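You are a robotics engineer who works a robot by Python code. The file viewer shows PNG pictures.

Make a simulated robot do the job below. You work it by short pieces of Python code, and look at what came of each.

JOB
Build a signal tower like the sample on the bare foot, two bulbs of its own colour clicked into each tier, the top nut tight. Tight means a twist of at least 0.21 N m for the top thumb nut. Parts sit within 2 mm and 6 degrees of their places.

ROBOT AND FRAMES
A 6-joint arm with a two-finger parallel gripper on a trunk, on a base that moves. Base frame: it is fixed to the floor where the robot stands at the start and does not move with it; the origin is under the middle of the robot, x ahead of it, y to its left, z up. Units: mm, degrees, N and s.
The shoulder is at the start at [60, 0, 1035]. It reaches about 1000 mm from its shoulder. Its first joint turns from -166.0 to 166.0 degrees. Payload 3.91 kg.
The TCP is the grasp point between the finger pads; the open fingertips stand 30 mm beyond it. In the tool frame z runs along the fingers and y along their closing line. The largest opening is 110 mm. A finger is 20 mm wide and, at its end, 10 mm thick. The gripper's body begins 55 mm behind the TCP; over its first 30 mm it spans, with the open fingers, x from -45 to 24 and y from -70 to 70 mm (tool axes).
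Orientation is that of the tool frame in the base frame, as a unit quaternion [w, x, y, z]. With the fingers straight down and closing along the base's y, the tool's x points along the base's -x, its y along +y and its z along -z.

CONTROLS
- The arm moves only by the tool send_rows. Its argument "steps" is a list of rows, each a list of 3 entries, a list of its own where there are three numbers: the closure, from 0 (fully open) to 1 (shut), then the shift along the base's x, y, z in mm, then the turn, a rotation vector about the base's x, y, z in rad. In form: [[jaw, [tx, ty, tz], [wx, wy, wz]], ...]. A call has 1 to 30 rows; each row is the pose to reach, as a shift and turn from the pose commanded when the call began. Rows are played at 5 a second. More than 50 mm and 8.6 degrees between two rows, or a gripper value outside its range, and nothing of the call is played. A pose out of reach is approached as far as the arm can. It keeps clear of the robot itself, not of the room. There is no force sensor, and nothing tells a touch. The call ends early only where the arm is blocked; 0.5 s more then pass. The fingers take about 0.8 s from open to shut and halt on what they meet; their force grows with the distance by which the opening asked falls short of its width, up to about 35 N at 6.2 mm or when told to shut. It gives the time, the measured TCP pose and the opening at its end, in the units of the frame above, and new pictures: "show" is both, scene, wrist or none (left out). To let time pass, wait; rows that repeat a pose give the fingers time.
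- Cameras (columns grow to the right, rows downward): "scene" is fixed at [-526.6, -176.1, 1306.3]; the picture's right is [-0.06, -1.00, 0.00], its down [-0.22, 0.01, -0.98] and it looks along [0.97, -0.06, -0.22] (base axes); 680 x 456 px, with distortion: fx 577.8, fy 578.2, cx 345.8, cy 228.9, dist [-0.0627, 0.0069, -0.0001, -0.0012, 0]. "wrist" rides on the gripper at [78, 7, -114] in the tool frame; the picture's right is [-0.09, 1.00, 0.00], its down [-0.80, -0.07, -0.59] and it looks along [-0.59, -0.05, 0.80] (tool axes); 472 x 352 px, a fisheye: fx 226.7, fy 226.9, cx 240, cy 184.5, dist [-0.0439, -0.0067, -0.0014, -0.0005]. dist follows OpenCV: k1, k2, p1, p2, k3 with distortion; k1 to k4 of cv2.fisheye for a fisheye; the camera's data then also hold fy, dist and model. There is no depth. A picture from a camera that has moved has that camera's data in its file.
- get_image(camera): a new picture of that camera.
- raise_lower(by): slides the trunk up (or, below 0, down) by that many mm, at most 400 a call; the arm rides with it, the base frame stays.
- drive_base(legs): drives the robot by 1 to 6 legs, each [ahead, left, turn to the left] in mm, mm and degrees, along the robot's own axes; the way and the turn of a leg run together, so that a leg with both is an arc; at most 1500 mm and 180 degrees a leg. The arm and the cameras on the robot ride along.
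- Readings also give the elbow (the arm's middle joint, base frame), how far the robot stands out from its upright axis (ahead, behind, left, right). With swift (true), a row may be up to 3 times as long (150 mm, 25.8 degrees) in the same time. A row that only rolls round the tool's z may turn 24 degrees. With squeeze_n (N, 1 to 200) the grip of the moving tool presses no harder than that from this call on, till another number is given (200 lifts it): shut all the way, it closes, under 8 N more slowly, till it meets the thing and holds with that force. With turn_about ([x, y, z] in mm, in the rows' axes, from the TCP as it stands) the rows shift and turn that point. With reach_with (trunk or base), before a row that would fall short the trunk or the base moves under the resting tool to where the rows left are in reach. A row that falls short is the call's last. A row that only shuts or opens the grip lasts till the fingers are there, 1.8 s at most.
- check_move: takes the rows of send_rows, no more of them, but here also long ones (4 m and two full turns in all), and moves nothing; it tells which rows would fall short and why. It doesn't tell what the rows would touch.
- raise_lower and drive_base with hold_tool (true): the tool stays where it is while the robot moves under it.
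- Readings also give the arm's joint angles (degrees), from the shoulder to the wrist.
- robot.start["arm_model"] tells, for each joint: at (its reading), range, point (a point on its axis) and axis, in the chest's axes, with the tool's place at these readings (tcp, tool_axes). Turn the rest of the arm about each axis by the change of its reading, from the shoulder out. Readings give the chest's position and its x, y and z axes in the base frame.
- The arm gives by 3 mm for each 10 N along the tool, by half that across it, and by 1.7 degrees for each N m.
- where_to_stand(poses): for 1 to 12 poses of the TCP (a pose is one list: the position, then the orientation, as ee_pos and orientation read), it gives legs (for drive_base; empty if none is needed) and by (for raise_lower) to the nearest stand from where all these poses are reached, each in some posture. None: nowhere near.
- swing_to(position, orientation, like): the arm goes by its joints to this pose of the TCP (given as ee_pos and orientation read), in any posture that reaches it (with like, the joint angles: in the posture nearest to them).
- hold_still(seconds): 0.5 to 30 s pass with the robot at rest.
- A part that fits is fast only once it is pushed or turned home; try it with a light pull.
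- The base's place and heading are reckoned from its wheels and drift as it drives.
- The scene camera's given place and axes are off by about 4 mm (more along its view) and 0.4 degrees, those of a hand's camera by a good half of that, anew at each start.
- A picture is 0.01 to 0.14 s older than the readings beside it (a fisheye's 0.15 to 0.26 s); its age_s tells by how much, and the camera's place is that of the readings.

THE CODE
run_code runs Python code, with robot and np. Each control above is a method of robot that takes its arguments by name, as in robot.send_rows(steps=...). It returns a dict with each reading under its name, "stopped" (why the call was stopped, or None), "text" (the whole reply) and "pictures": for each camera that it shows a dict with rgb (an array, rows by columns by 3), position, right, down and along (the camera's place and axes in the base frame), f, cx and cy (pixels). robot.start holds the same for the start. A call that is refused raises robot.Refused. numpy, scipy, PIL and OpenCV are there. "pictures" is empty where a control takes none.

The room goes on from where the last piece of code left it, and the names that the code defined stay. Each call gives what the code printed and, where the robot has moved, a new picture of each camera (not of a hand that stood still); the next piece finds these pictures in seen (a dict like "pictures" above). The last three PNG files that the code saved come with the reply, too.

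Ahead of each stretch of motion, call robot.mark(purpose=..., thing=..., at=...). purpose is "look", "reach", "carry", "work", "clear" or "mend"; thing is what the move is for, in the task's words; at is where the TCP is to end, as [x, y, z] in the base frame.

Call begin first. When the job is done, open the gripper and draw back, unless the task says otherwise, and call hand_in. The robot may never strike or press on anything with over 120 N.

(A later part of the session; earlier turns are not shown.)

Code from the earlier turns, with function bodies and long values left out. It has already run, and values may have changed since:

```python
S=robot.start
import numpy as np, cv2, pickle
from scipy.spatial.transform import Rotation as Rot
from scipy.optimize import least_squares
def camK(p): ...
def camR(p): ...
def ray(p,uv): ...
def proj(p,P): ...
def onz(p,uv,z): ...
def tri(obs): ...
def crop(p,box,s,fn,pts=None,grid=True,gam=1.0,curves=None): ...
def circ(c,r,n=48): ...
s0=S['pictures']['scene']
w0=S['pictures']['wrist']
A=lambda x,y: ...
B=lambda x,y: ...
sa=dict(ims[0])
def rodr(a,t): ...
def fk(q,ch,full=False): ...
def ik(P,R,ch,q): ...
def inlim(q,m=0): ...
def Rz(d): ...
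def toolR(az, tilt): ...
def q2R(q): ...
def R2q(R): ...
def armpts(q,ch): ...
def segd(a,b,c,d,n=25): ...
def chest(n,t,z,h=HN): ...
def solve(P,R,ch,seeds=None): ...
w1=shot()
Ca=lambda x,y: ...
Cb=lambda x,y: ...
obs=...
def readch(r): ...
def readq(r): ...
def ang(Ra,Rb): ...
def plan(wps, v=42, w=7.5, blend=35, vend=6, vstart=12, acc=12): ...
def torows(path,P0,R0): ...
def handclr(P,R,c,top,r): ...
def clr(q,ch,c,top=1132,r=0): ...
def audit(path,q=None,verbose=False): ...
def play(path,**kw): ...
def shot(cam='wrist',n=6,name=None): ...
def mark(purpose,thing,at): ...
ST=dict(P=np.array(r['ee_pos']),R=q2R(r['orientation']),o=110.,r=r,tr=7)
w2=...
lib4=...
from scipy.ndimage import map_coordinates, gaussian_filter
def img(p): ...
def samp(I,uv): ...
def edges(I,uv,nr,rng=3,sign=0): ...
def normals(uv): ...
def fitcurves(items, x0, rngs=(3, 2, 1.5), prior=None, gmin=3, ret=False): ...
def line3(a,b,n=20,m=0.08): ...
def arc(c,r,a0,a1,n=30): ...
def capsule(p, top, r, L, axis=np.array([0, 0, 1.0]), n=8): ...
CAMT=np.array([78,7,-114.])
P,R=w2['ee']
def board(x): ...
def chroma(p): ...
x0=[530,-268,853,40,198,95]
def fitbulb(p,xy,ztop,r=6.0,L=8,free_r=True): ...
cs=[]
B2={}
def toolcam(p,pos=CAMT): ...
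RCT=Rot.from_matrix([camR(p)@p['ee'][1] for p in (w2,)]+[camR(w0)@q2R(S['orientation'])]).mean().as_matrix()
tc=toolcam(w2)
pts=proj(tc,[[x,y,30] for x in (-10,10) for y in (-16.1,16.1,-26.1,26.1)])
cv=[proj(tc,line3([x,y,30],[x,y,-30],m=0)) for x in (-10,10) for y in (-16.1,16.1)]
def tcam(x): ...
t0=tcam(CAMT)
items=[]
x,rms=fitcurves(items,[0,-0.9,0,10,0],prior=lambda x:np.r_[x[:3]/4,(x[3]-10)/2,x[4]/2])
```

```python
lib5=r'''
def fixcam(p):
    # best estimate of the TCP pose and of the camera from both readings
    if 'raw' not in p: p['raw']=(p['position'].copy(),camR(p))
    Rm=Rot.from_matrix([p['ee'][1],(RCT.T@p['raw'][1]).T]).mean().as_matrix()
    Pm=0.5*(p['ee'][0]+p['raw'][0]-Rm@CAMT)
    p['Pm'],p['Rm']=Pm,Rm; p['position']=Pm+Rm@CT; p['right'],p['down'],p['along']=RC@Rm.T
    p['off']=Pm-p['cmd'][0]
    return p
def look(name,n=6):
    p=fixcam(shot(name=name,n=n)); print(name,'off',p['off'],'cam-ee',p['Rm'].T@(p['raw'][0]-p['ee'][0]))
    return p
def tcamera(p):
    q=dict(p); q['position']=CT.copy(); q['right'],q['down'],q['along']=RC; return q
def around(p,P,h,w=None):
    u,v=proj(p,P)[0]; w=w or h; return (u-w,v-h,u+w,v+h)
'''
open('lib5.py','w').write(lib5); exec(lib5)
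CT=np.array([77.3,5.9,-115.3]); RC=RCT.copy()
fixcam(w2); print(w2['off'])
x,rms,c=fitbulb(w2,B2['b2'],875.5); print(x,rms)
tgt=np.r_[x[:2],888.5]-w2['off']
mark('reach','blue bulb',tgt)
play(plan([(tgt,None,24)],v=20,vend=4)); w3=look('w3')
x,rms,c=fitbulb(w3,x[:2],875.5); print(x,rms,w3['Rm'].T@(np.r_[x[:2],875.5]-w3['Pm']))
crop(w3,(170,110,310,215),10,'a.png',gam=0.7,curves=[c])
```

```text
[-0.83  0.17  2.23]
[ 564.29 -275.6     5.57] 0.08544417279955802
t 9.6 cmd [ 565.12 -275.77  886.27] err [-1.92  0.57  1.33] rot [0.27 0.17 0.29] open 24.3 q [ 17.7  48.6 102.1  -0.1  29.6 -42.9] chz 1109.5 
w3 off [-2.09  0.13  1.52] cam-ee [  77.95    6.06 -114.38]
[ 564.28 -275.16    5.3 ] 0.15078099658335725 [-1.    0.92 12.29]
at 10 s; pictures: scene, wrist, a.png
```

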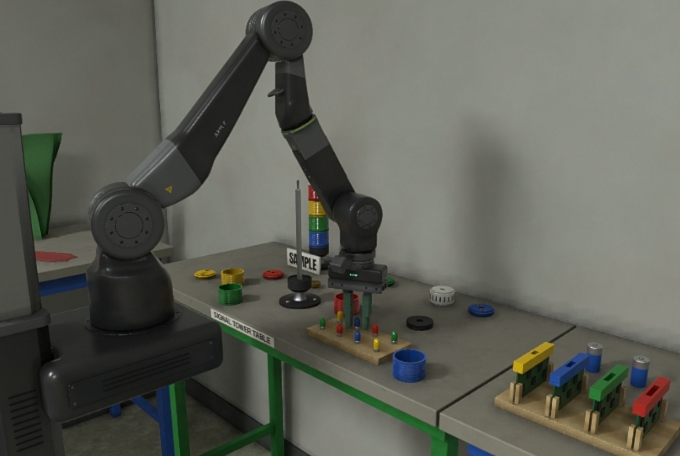

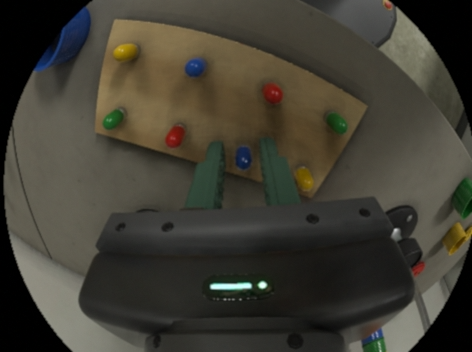

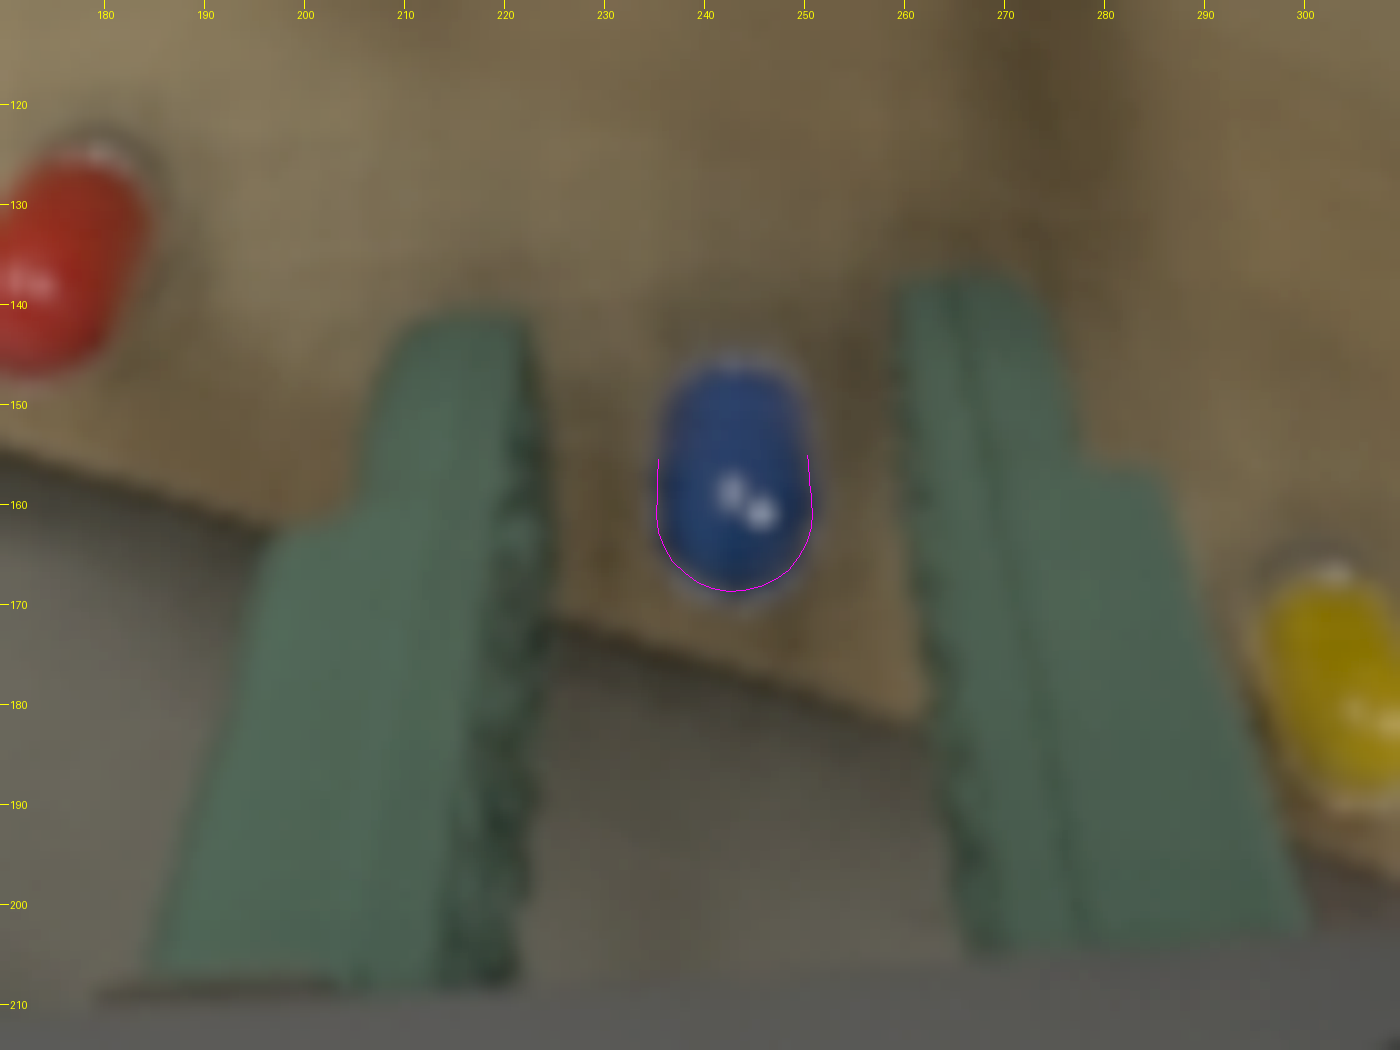

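```python
def fitboard(p,x0=(528.3,-271.6,851.5,39.5,200,96),fixsize=True):
    its=[]
    for i in range(4):
        pts=line3(board(x0)[i],board(x0)[(i+1)%4],n=40,m=0.04); uv=proj(p,pts)
        ok=(uv[:,1]>4)&(uv[:,1]<195)&~((uv[:,0]>190)&(uv[:,0]<305)&(uv[:,1]>130))&(np.hypot(uv[:,0]-240,uv[:,1]-184)<222)
        idx=np.where(ok)[0]
        for run in np.split(idx,np.where(np.diff(idx)>1)[0]+1):
            if len(run)>3: its.append((p,img(p),lambda x,i=i,run=run:line3(board(x)[i],board(x)[(i+1)%4],n=40,m=0.04)[run],0))
    return fitcurves(its,x0,rngs=(4,2,1.5),prior=lambda x:np.r_[x[4]-200,(x[5]-96)*0.3]*10)
print(fitboard(w2)); print(fitboard(w3))
P=ST['P']+ST['R']@np.array([-0.6,0.8,0])
mark('reach','blue bulb',P)
play([(P,ST['R'],18),(P,ST['R'],0)],squeeze_n=25)
r=play([(P,ST['R'],0)]) if ST['r']['opening']>13 else ST['r']
w4=look('w4'); print(fitboard(w4))
crop(w4,(170,110,310,215),10,'a.png',gam=0.7)
```

```text
(array([ 529.04, -272.02,  852.94,   39.52,  200.  ,   96.32]), 0.1558450290137474)
(array([ 529.59, -271.76,  851.64,   39.53,  200.  ,   96.15]), 0.12557696907553068)
t 10.5 cmd [ 566.   -275.3   886.27] err [-2.   -1.    1.23] rot [ 0.11 -0.02  0.18] open 10.9 q [ 17.7  48.5 102.1   0.3  29.4 -43.2] chz 1109.4 
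w4 off [-1.89 -1.17  1.39] cam-ee [  77.66    6.78 -114.32]
(array([ 529.66, -272.72,  852.32,   39.44,  200.  ,   96.07]), 0.12494851073264099)
at 11 s; pictures: scene, wrist, a.png
```

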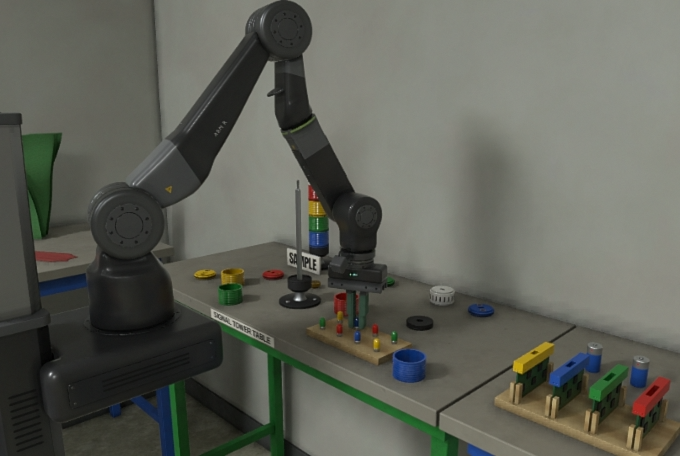

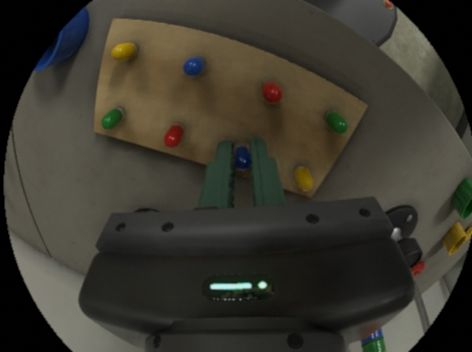

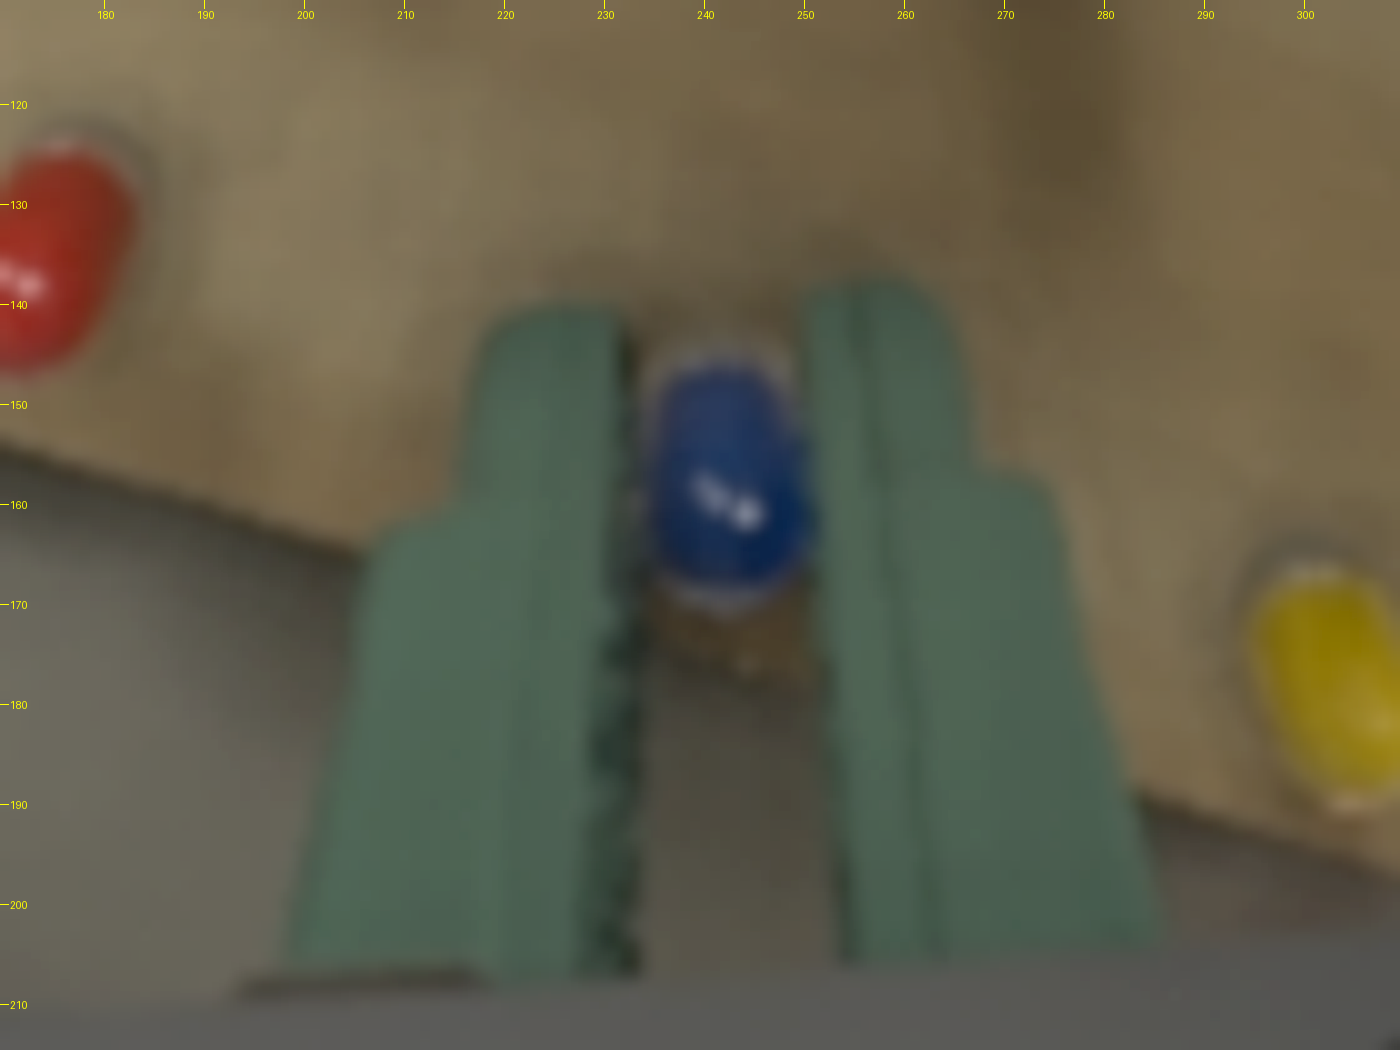

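```python
P0=ST['P'].copy(); tgt=np.array([675.5,-563,918.])
path=plan([(P0+[0,0,62],None,None),(np.r_[tgt[:2],950],None,None),(tgt,None,None)],blend=30,vstart=6)
ok,c,q=audit(path)
if ok:
    mark('carry','blue bulb',tgt); play(path); w5=look('w5'); s5=shot('scene',name='s5')
    crop(w5,(170,90,310,195),10,'a.png',gam=0.7); crop(s5,(440,250,520,330),12,'b.png',gam=0.7)
```

```text
rows 13 ok True min clear arm/hand rod 113 144 sample 358 389 qend [ 18.  74.  33.  -0.  73. -43.] max dq [ 0.  5. 10.  0.  5.  1.]
t 13.5 cmd [ 675.5 -563.   918. ] err [1.4 0.4 1.7] rot [ 0.11 -0.02  0.18] open 10.9 q [ 18.1  73.8  33.1   0.2  73.2 -43.5] chz 1109.0 
w5 off [0.27 0.18 1.07] cam-ee [  79.86    5.65 -112.74]
at 13 s; pictures: scene, wrist, a.png, b.png
```

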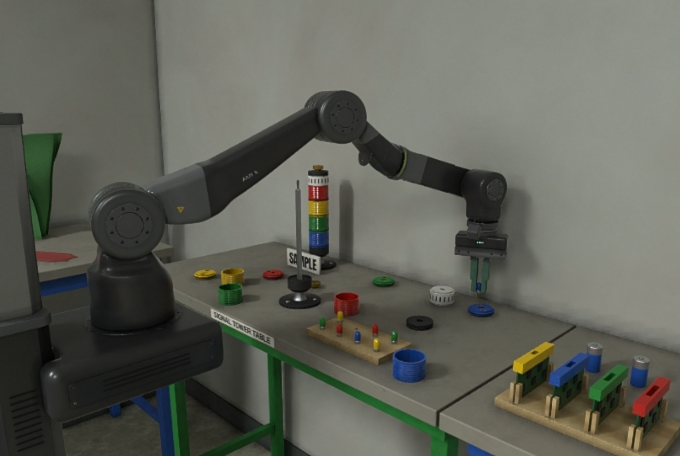

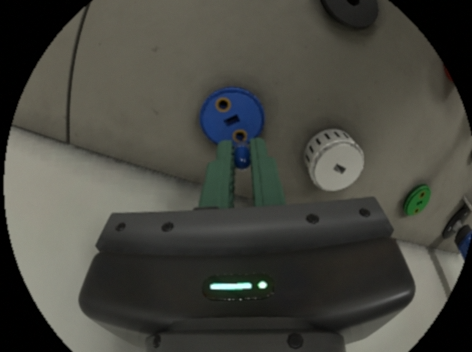

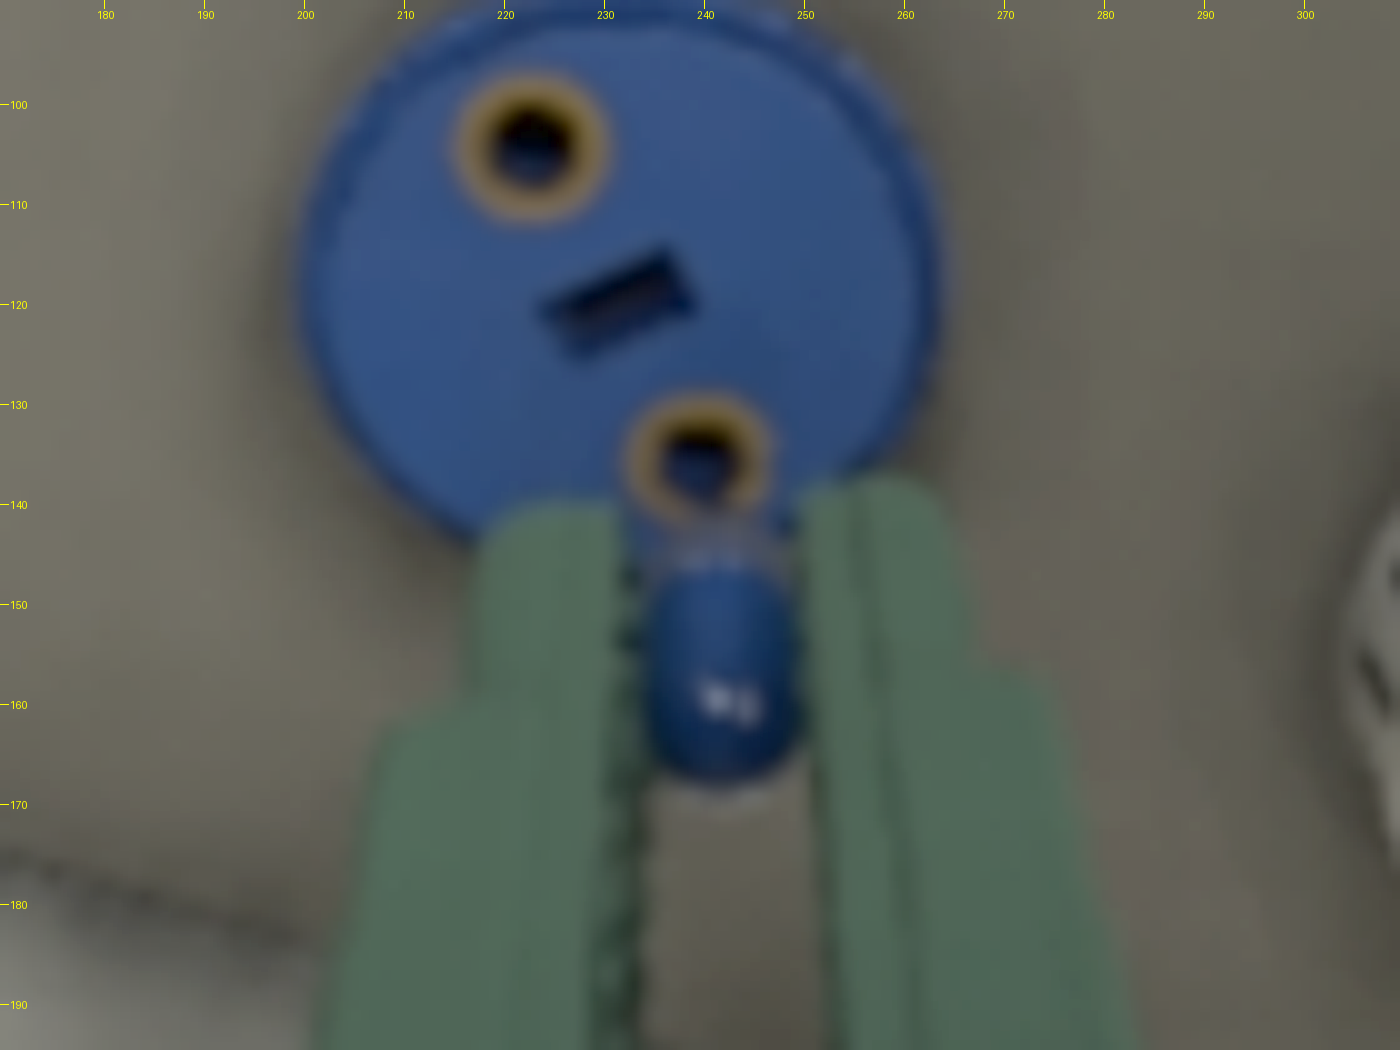

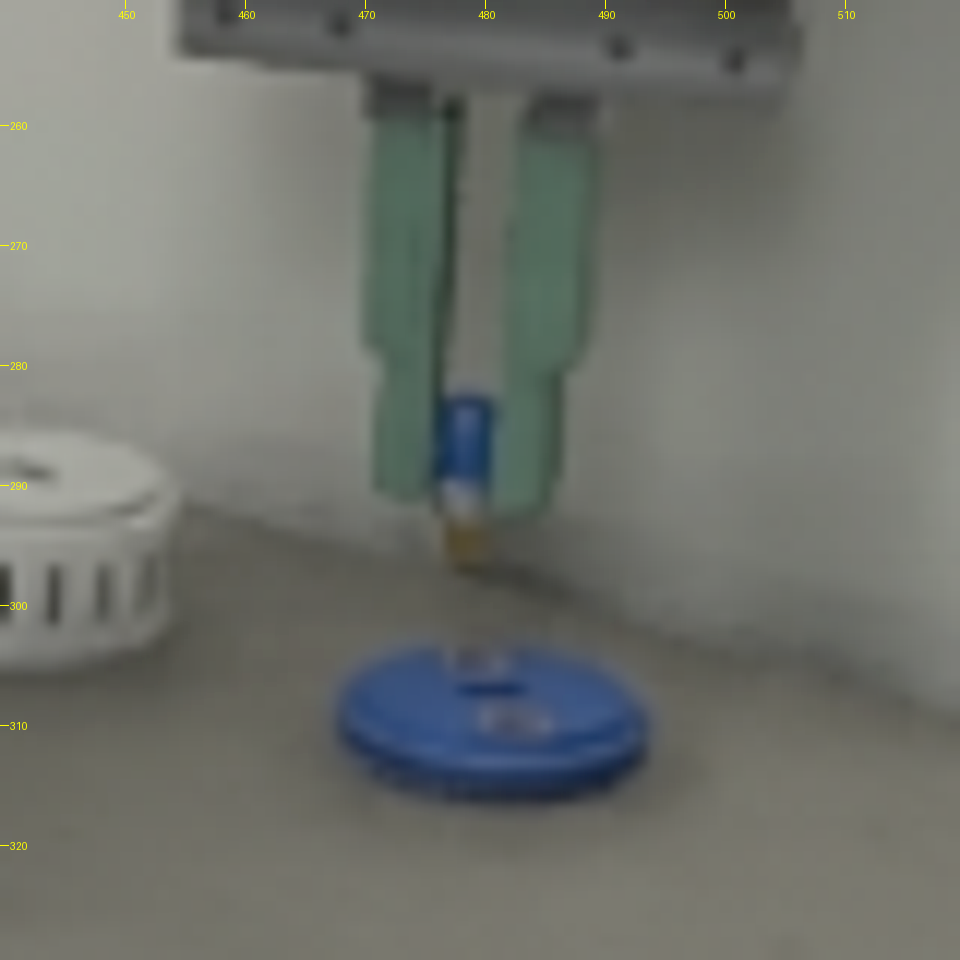

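```python
def fitplate(p,c0,a0,z,sep=16.5,rr=6.6,rh=4.0,which=(0,1),mask=None,show=False,free=True):
    # x: cx,cy,angle,sep,ring r,hole r ; socket 0 lies at +angle
    I=img(p)
    def sc(x,i): return np.array([x[0],x[1],z])+Rz(x[2])[:,0]*x[3]*(1 if i==0 else -1)
    its=[]
    for i in which:
        for j in (4,5):
            a0_,a1_=mask[i] if mask and i in mask else (0,352)
            its.append((p,I,lambda x,i=i,j=j,a0_=a0_,a1_=a1_:arc(sc(x,i),x[j],a0_,a1_,36),0))
    x,rms=fitcurves(its,[c0[0],c0[1],a0,sep,rr,rh],rngs=(1.5,1.2,1),prior=lambda x:np.r_[(x[3]-sep)*(0 if free else 30)])
    return x,rms,[sc(x,0),sc(x,1)],[proj(p,f(x)) for _,_,f,_ in its]
z=851
a=onz(w5,(239.4,135.6),z); b=onz(w5,(222.7,104.3),z); print(a,b,np.linalg.norm(a-b))
x,rms,sk,cs=fitplate(w5,(a+b)/2,np.degrees(np.arctan2(*(a-b)[[1,0]])),z,mask={0:(40,300)}); print(x,rms,sk)
I=img(w5)
for r0,zz in ((25,851),(28,848)):
    f=lambda y:arc([y[0],y[1],zz],y[2],45,275,60)
    y,rms=fitcurves([(w5,I,f,0)],[x[0],x[1],r0],rngs=(1.5,1.2,1)); print(y,rms); cs.append(proj(w5,f(y)))
crop(w5,(190,80,280,175),14,'a.png',gam=0.7,curves=cs)
crop(w5,(220,125,265,175),24,'b.png',gam=0.6)
for p in (w3,w4,w5):
    t=tcamera(p); 
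    f=lambda x:capsule(t,np.array([x[0],x[1],12.5]),5.5,1,axis=np.array([0,0,-1.]))[9:-9]
    print(fitcurves([(t,img(p),f,0)],[0,0],rngs=(2,1.5,1)))
```

```text
[ 679.07 -566.35  851.  ] [ 646.82 -563.77  851.  ] 32.35798151746897
[ 663.01 -565.05   -4.44   16.22    6.59    3.79] 0.14192757395530428 [array([ 679.18, -566.3 ,  851.  ]), array([ 646.84, -563.79,  851.  ])]
[ 662.99 -564.79   25.19] 0.25336324909869135
[ 662.35 -564.65   28.3 ] 0.27861686992435414
(array([-1.  ,  0.89]), 0.21612669637503182)
(array([-0.82,  0.45]), 0.1593529718418882)
(array([-0.98,  0.  ]), 0.16110286348097952)
at 13 s; pictures: a.png, b.png
```

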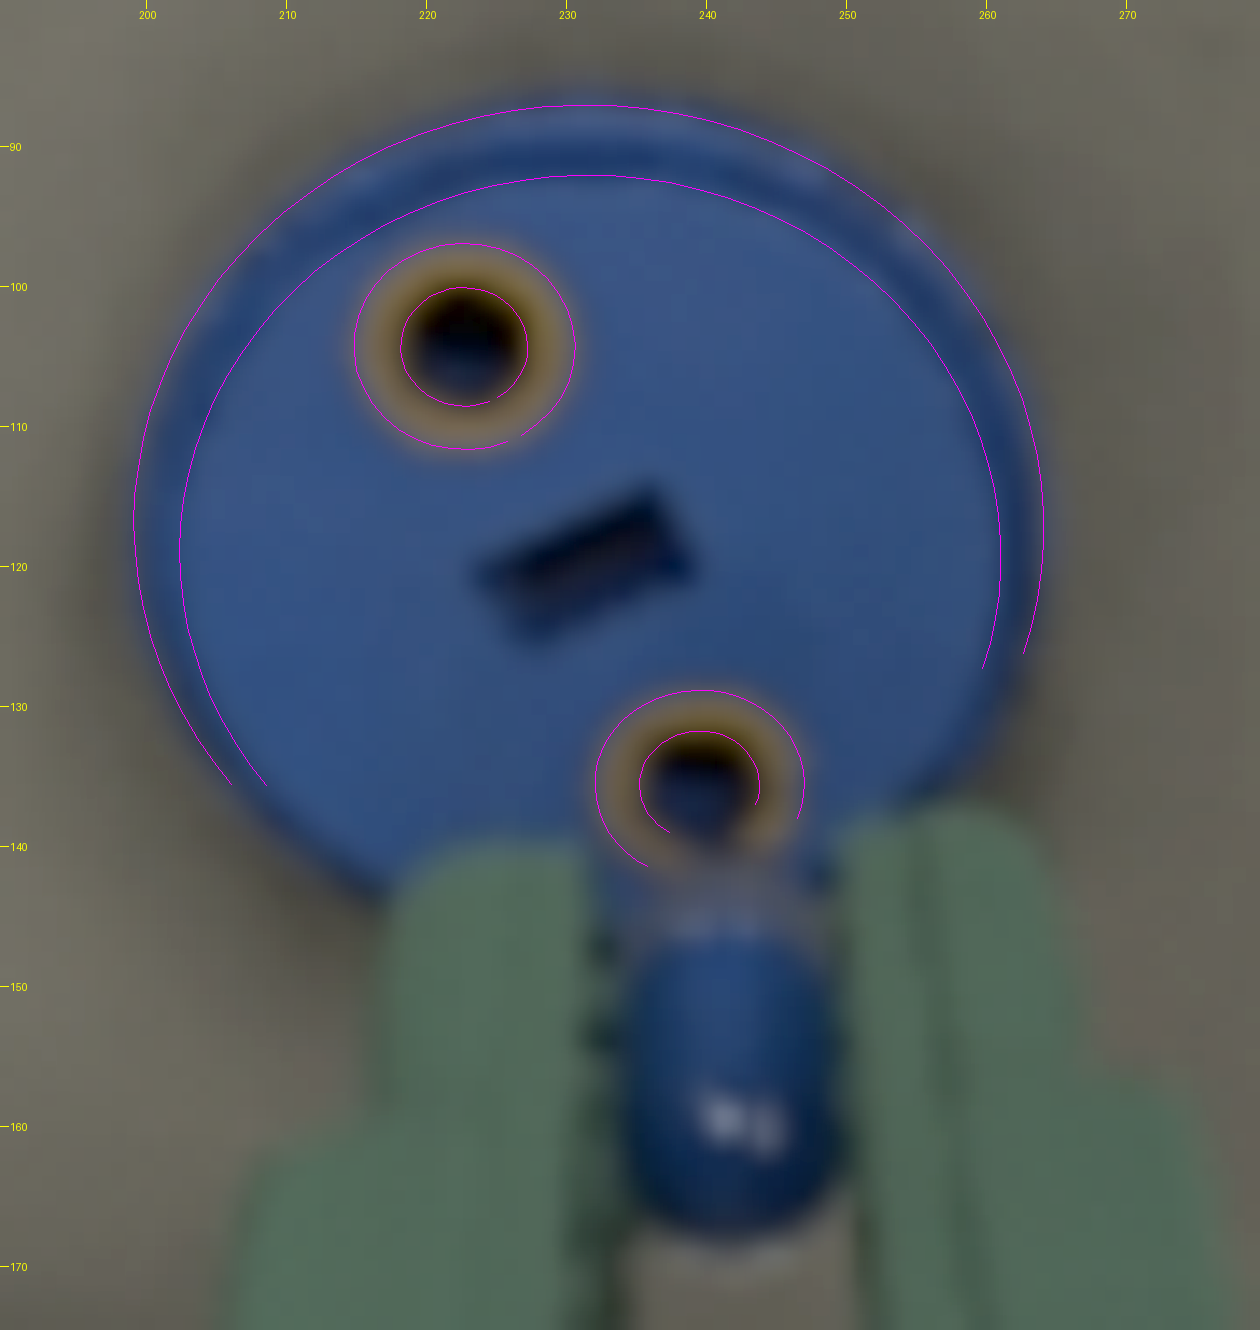

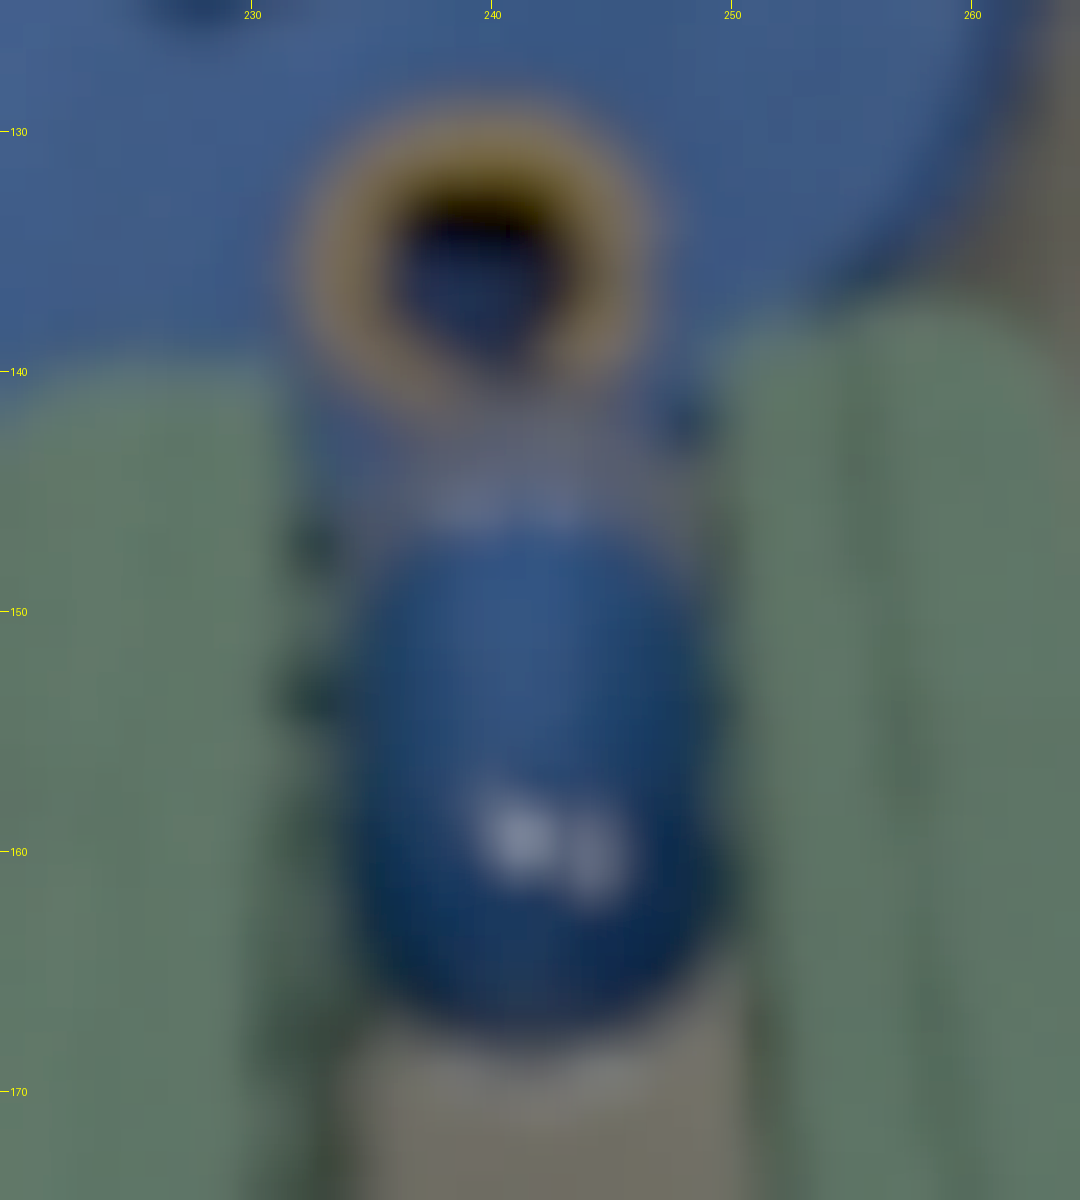

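```python
w1['ee']=(w1['cmd'][0],w1['cmd'][1]); fixcam(w1)
def scam(s,x):
    q=dict(s); Rr=Rot.from_rotvec(np.radians(x[3:6])).as_matrix(); c=np.array([650,-250,870.])
    q['position']=c+Rr@(s0['position']-c)+x[:3]; q['right'],q['down'],q['along']=camR(s0)@Rr.T; return q
def unsc(X,x):
    Rr=Rot.from_rotvec(np.radians(x[3:6])).as_matrix(); c=np.array([650,-250,870.])
    return (X-x[:3]-c)@Rr+c
BD=(529.6,-272,851.8,39.5,200,96)
pts=[(board(BD)[0],A(793,838)),(board(BD)[1],A(505,716)),(board(BD)[3],A(926,775))]
prs=[(w1,a,b) for k,(a,b) in obs.items() if k in('cap','buz','gp','rp','yp','nut','screw1','screw2','tip')]+[(w5,(239.4,135.6),(479,304.7)),(w5,(222.7,104.3),(482.3,309.7))]
zs=dict()
def res(x):
    s=scam(sa,x); o=[(proj(s,X)[0]-uv) for X,uv in pts]
    for p,a,b in prs:
        X,_=tri([(p,a),(s,b)]); o+= [proj(s,X)[0]-b,proj(p,X)[0]-a]
    o.append((proj(s,w5['Pm']+w5['Rm']@[-1,0,43])[0]-(478.2,297))*[1,0.5])
    o.append((proj(s,w1['Pm']+w1['Rm']@[0,60,30])[0]-(312.2,130.9)));o.append((proj(s,w1['Pm']+w1['Rm']@[0,-60,30])[0]-(350.4,133.0)))
    o.append(x[3:5]/0.6); o.append(x[2:3]/8)
    return np.concatenate(o)
so=least_squares(res,np.array([-6,-8,0,0,0,-0.8]),loss='soft_l1',f_scale=0.5); XS=so.x; print(XS,so.fun)
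sR=scam(sa,XS)
MAP={}
for k,(a,b) in obs.items(): MAP[k]=tri([(w1,a),(sR,b)])[0]; print(k,tri([(w1,a),(sR,b)]))
print(tri([(w5,(239.4,135.6)),(sR,(479,304.7))]),tri([(w5,(222.7,104.3)),(sR,(482.3,309.7))]))
s5r=scam(s5,XS); I=img(s5)
# plate outline in the scene picture, along the wrist ray
cam=w5['position']; c851=np.array([663.0,-564.9,851.])
def pl(x):
    k=(cam[2]-x[0])/(cam[2]-851); return cam+(c851-cam)*k+[0,x[1],0],k
f=lambda x:arc(pl(x)[0],25.19*pl(x)[1],-80,40,30)
xp,rms=fitcurves([(s5r,I,f,0)],[851,0],rngs=(1.5,1.2,1)); print('plate',xp,rms,pl(xp))
dc=w5['Pm']+w5['Rm']@[-0.98,0,18.0]
def dm(x): return cam+(dc-cam)*(1+x[0]/155)+[0,x[1],0]
g=lambda x:capsule(s5r,dm(x)+[0,0,5.5],5.5,1)[12:-12]
xd,rms=fitcurves([(s5r,I,g,0)],[0,xp[1]],rngs=(1.5,1.2,1),prior=lambda x:(x[1]-xp[1])*0.3); print('dome',xd,rms,dm(xd),w5['Rm'].T@(dm(xd)-w5['Pm']))
fing=[proj(s5r,w5['Pm']+[0,xp[1],0]+line3([9.7,sg*5.6,30],[9.7,sg*15.5,30],m=0)@w5['Rm'].T) for sg in (-1,1)]
crop(s5,(460,272,500,320),24,'a.png',gam=0.7,curves=[proj(s5r,f(xp)),proj(s5r,g(xd))]+fing)
print(I[280:300,478].round())
```

```text
[-5.79 -8.46  0.04 -0.04  0.08 -1.22] [ 34.32 -14.8   34.07 -11.63 -32.88  16.36  -0.47   0.21  -0.23   0.36  -0.25   0.15  -0.13   0.22  -0.29   0.11  -0.17   0.25   0.12   0.01   0.08  -0.08   0.31   0.13
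   0.21  -0.15  -0.62   0.04  -0.4    0.47  -0.18  -0.01  -0.11   0.13  -0.14   0.01  -0.08   0.11  -0.1   -0.    -0.12   0.13   0.04  -0.     0.1   -0.03   0.01  -0.
   0.04  -0.01   0.5   -0.52   0.19   0.09   0.11   0.12  -0.06   0.13   0.01]
cap (array([ 603.26, -410.32,  851.95]), [0.43, 0.51])
buz (array([ 743.5 , -494.18,  872.35]), [0.26, 0.29])
gp (array([ 887.71, -375.1 ,  854.59]), [0.3, 0.31])
rp (array([973.54, -89.07, 854.83]), [0.11, 0.12])
yp (array([989.71,  94.52, 853.85]), [0.26, 0.34])
nut (array([ 878.48, -199.28,  854.29]), [0.62, 0.63])
screw1 (array([ 749.22, -130.77,  850.54]), [0.17, 0.18])
screw2 (array([ 760.29, -193.95,  851.56]), [0.14, 0.14])
tip (array([ 771.64, -159.47, 1131.36]), [0.17, 0.1])
c1 (array([ 421.64, -297.13,  852.98]), [0.29, 0.41])
c2 (array([ 575.86, -170.2 ,  852.79]), [0.42, 0.5])
c3 (array([ 484.39, -370.47,  853.08]), [0.15, 0.19])
gl (array([793.6 ,   3.05, 875.31]), [0.71, 0.82])
yl (array([920.  ,  12.33, 875.57]), [0.23, 0.26])
rl (array([ 701.85, -265.03,  877.33]), [0.11, 0.11])
bl (array([ 385.46, -346.6 ,  876.38]), [0.28, 0.41])
(array([ 677.63, -565.43,  854.77]), [0.1, 0.04]) (array([ 646.06, -562.98,  854.6 ]), [0.04, 0.01])
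plate [854.66  -0.81] 0.271165629851121 (array([ 661.9 , -564.92,  854.66]), np.float64(0.9800402858295577))
dome [-2.39  0.95] 0.19851340269623183 [ 675.61 -561.66  903.12] [ 0.62  0.95 15.95]
[[78. 80. 74.]
 [78. 81. 79.]
 [60. 66. 74.]
 [26. 37. 57.]
 [40. 55. 85.]
 [36. 54. 88.]
 [25. 45. 81.]
 [21. 42. 78.]
 [18. 38. 74.]
 [22. 39. 69.]
 [54. 64. 83.]
 [74. 80. 86.]
 [78. 79. 76.]
 [65. 62. 50.]
 [52. 45. 27.]
 [51. 44. 24.]
 [49. 43. 29.]
 [37. 35. 26.]
 [52. 51. 44.]
 [53. 53. 46.]]
at 13 s; pictures: a.png
```

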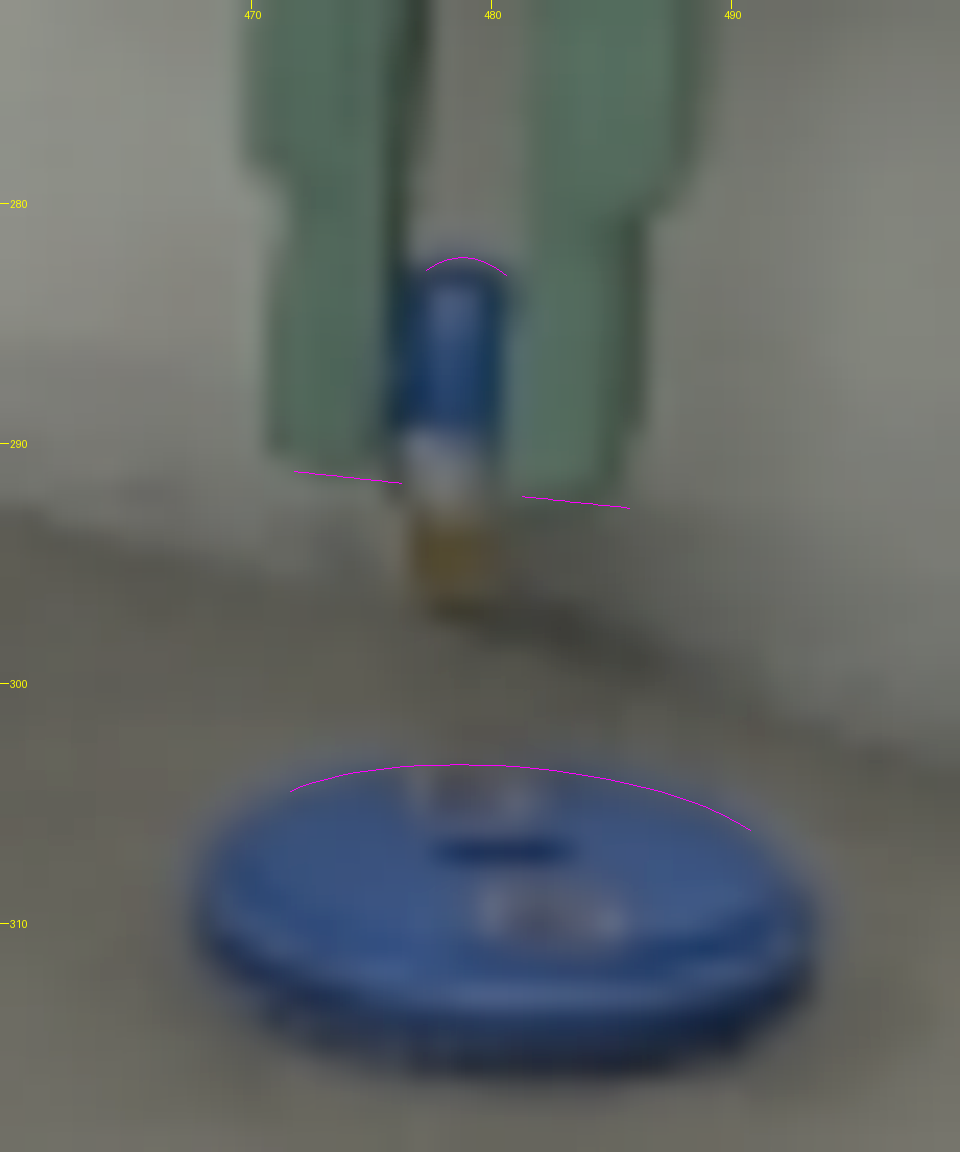

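```python
pts=[(board(BD)[3],A(793,838)),(board(BD)[2],A(505,716)),(board(BD)[0],A(926,775))]
so=least_squares(res,XS,loss='soft_l1',f_scale=0.5); XS=so.x; print(XS,so.fun)
sR=scam(sa,XS); s5r=scam(s5,XS); I=img(s5); sR['F']=sR['rgb'].astype(np.float32)
for k,(a,b) in obs.items(): MAP[k]=tri([(w1,a),(sR,b)])[0]
print({k:v.round(1).tolist() for k,v in MAP.items()})
f=lambda x:arc(pl(x)[0],25.19*pl(x)[1],-100,60,30)
xp,rms=fitcurves([(s5r,I,f,0)],[854,0],rngs=(1.5,1.2,1)); print('plate',xp,rms,pl(xp))
xd,rms=fitcurves([(s5r,I,g,0)],[-2,0],rngs=(1.5,1.2,1),prior=lambda x:(x[1]-0)*1); print('dome',xd,rms,dm(xd),w5['Rm'].T@(dm(xd)-w5['Pm']))
# bulbs on the board: dome height from wrist + scene, board height from its edges in the scene picture
for k in ('b2','r2','g2','r1','b1'):
    x,rms,c=fitbulb(w3,B2[k]+[0.9,-0.6],875.5)
    c0=np.r_[x[:2],870]; cm=w3['position']
    d2=lambda y:cm+(c0-cm)*(1+y[0]/np.linalg.norm(c0-cm))+[0,y[1],0]
    g2=lambda y:capsule(sR,d2(y)+[0,0,5.5],5.5,6)
    y,rms=fitcurves([(sR,sR['F'],g2,0)],[0,0],rngs=(1.5,1.2,1)); print(k,y,rms,d2(y)+[0,0,5.5])
bx,_=fitboard(w3); cm=w3['position']
def bsc(y,i,dz=0):
    k=1+y[0]/150; C=[cm+(c-cm)*k+[0,y[1],-dz] for c in board(bx)]; return line3(C[i],C[(i+1)%4])
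y,rms=fitcurves([(sR,sR['F'],lambda y:bsc(y,2),0),(sR,sR['F'],lambda y:bsc(y,3),0),(sR,sR['F'],lambda y:bsc(y,0)[:7],0),(sR,sR['F'],lambda y:bsc(y,2,y[2]),0)],[0,0,12],rngs=(1.5,1.2,1)); print('board',bx,y,rms)
```

```text
[-8.4  -8.32 -0.24  0.02  0.11 -1.07] [-0.04 -0.08  0.05 -0.22  0.71  0.31 -0.44  0.19 -0.22  0.34 -0.15  0.09 -0.08  0.13 -0.14  0.05 -0.08  0.12  0.29  0.03  0.19 -0.19  0.48  0.2   0.32 -0.24 -0.48  0.03
 -0.31  0.37 -0.1  -0.   -0.06  0.07 -0.05  0.   -0.03  0.04 -0.06 -0.   -0.07  0.08 -0.01  0.   -0.02  0.01 -0.05  0.   -0.12  0.03  0.36 -0.78  0.2  -0.1  -0.06 -0.1
  0.04  0.19 -0.03]
{'cap': [603.1, -410.8, 850.7], 'buz': [743.6, -494.6, 871.2], 'gp': [888.2, -375.1, 853.3], 'rp': [974.4, -88.4, 853.3], 'yp': [990.8, 95.9, 852.2], 'nut': [879.0, -199.0, 852.9], 'screw1': [749.4, -130.5, 849.2], 'screw2': [760.5, -193.8, 850.2], 'tip': [771.9, -159.4, 1130.7], 'c1': [421.0, -297.6, 851.8], 'c2': [575.6, -170.2, 851.6], 'c3': [483.9, -371.0, 851.9], 'gl': [793.9, 3.8, 874.0], 'yl': [920.7, 13.3, 874.1], 'rl': [701.9, -265.1, 876.1], 'bl': [384.8, -347.2, 875.3]}
plate [853.37  -0.73] 0.14689043910385494 (array([ 662.29, -565.12,  853.37]), np.float64(0.9870933231382645))
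dome [-0.64  0.21] 0.17975779485524265 [ 676.39 -562.83  901.62] [-0.57  0.22 17.45]
b2 [-1.91  0.3 ] 0.14927851357047184 [ 563.43 -274.4   877.15]
r2 [-1.64 -0.44] 0.08824610580257589 [ 525.76 -306.65  876.93]
g2 [0.98 0.68] 0.2876828645495322 [ 487.66 -338.8   874.72]
r1 [-1.54  0.44] 0.06501227408407277 [ 532.25 -236.26  876.98]
b1 [-1.47 -0.57] 0.1317756352724966 [ 494.41 -268.44  876.94]
board [ 529.59 -271.76  851.64   39.53  200.     96.15] [-0.87  0.7  12.35] 0.2477210681430464
at 13 s; pictures: none, as the robot has not moved
```

```python
lib6=r'''
from matplotlib.path import Path as MPath
def occl(p,held=True):
    t=tcamera(p); h=p['open']/2; polys=[]
    for sg in (-1,1):
        X=[[x,sg*y,z] for x in (-11.5,11.5) for y,z in ((h-1.2,31.5),(h+11.5,31.5),(h-1.2,-50),(h+16,-50),(h+16,8))]
        polys.append(cv2.convexHull(proj(t,X).astype(np.float32))[:,0])
    if held:
        X=np.r_[circ([0,0,38],7.2,12),circ([0,0,12],7.5,12),circ([0,0,45],5,12)]
        polys.append(cv2.convexHull(proj(t,X).astype(np.float32))[:,0])
    polys.append(np.array([[80,208],[240,204],[400,192],[472,352],[0,352]]))
    return polys
def inpolys(uv,polys):
    m=np.zeros(len(uv),bool)
    for pl_ in polys:
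        c=np.array(pl_,np.float32).reshape(-1,1,2)
        m|=np.array([cv2.pointPolygonTest(c,(float(u),float(v)),False)>=0 for u,v in uv])
    return m
def visible(p,I,f,x0,polys,sg=0,minrun=4):
    uv=proj(p,f(np.array(x0,float))); idx=np.where(~inpolys(uv,polys)&(uv[:,1]>4))[0]; its=[]
    for run in np.split(idx,np.where(np.diff(idx)>1)[0]+1):
        if len(run)>=minrun: its.append((p,I,lambda x,run=run:f(x)[run],sg))
    return its
def sock(x,i): return np.array(x[:3])+Rz(x[3])[:,0]*16*(1 if i==0 else -1)
def bulbpoly(p,c):
    X=np.r_[circ(c,7,12),circ(np.array(c)+[0,0,22],7,12),circ(np.array(c)+[0,0,26],3,12)]
    return cv2.convexHull(proj(p,X).astype(np.float32))[:,0]
def fitplate(p,x0,filled=(),held=True,zs=0.0,rngs=(2.5,1.5,1.2,1),boss=True):
    # x: centre of the top face, direction of socket 0
    I=img(p); x=np.array(x0,float); z0=x[2]
    for rg in rngs:
        polys=occl(p,held)+[bulbpoly(p,sock(x,i)) for i in filled]; its=[]
        for i in (0,1):
            if i in filled: continue
            its+=visible(p,I,lambda x,i=i:arc(sock(x,i),6.5,0,350,36),x,polys)
            if rg<2: its+=visible(p,I,lambda x,i=i:arc(sock(x,i),3.75,0,345,24),x,polys)
        if rg<2 and boss:
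            a=np.degrees(np.arctan2(*(p['position']-x[:3])[[1,0]]))
            its+=visible(p,I,lambda x:arc(x[:3],24.87,a-105,a+105,60),x,polys)
        x,rms=fitcurves(its,x,rngs=(rg,),prior=lambda x:(x[2]-z0)*(zs if rg<2 else 10))
    return x,rms,[proj(p,f(x)) for _,_,f,_ in its]
def heldbulb(p,z=11.2):
    t=tcamera(p)
    f=lambda x:capsule(t,np.array([x[0],x[1],z]),5.5,1,axis=np.array([0,0,-1.]))[9:-9]
    x,rms=fitcurves([(t,img(p),f,0)],[0,0],rngs=(3,2,1.5,1)); return x,rms,proj(t,f(x))
'''
lib6=lib6.replace('from matplotlib.path import Path as MPath','')
open('lib6.py','w').write(lib6); exec(lib6)
x,rms,cs=fitplate(w5,[662.3,-564.4,853.4,-4.4]); print(x,rms)
x,rms,cs=fitplate(w5,[662.3,-564.4,853.4,-4.4],zs=3); print(x,rms); PL={'blue':x}
print(heldbulb(w5)[:2])
hb=np.array([-0.25,0,44.])
tip=w5['Pm']+w5['Rm']@hb; d=sock(x,0)+[0,0,2.5]-tip; print(tip,d)
tgt=ST['P']+d
mark('carry','blue bulb',tgt)
play(plan([(ST['P']+[d[0],d[1],d[2]*0.6],None,None),(tgt,None,None)],v=10,vend=3,vstart=5)); w6=look('w6'); s6=shot('scene',name='s6')
x,rms,cs=fitplate(w6,PL['blue']); print(x,rms,'socket in tool',w6['Rm'].T@(sock(x,0)-w6['Pm']))
x,rms,cs=fitplate(w6,PL['blue'],zs=3); print(x,rms,'socket in tool',w6['Rm'].T@(sock(x,0)-w6['Pm']))
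crop(w6,(190,85,280,180),14,'a.png',gam=0.7,curves=cs); crop(s6,(460,280,500,320),24,'b.png',gam=0.7)
```

```text
[ 662.19 -564.36  853.81   -4.33] 0.2144301920942995
[ 662.28 -564.43  853.44   -4.31] 0.2158744779162524
(array([-0.15,  0.07]), 0.14447115995390605)
[ 676.01 -562.83  875.07] [  2.22  -2.8  -19.13]
t 14.5 cmd [ 677.72 -565.8   898.87] err [-0.82  1.6   2.13] rot [ 0.11 -0.02  0.18] open 10.9 q [ 18.1  75.6  32.2   0.2  72.3 -43.5] chz 1109.0 
w6 off [-1.18  0.93  1.24] cam-ee [  78.09    5.48 -112.22]
[ 662.18 -564.85  855.66   -3.88] 0.26864516064671373 socket in tool [-1.88 -0.42 44.45]
[ 662.64 -565.15  853.58   -3.29] 0.3019449135174938 socket in tool [-2.36 -0.36 46.52]
at 14 s; pictures: scene, wrist, a.png, b.png
```

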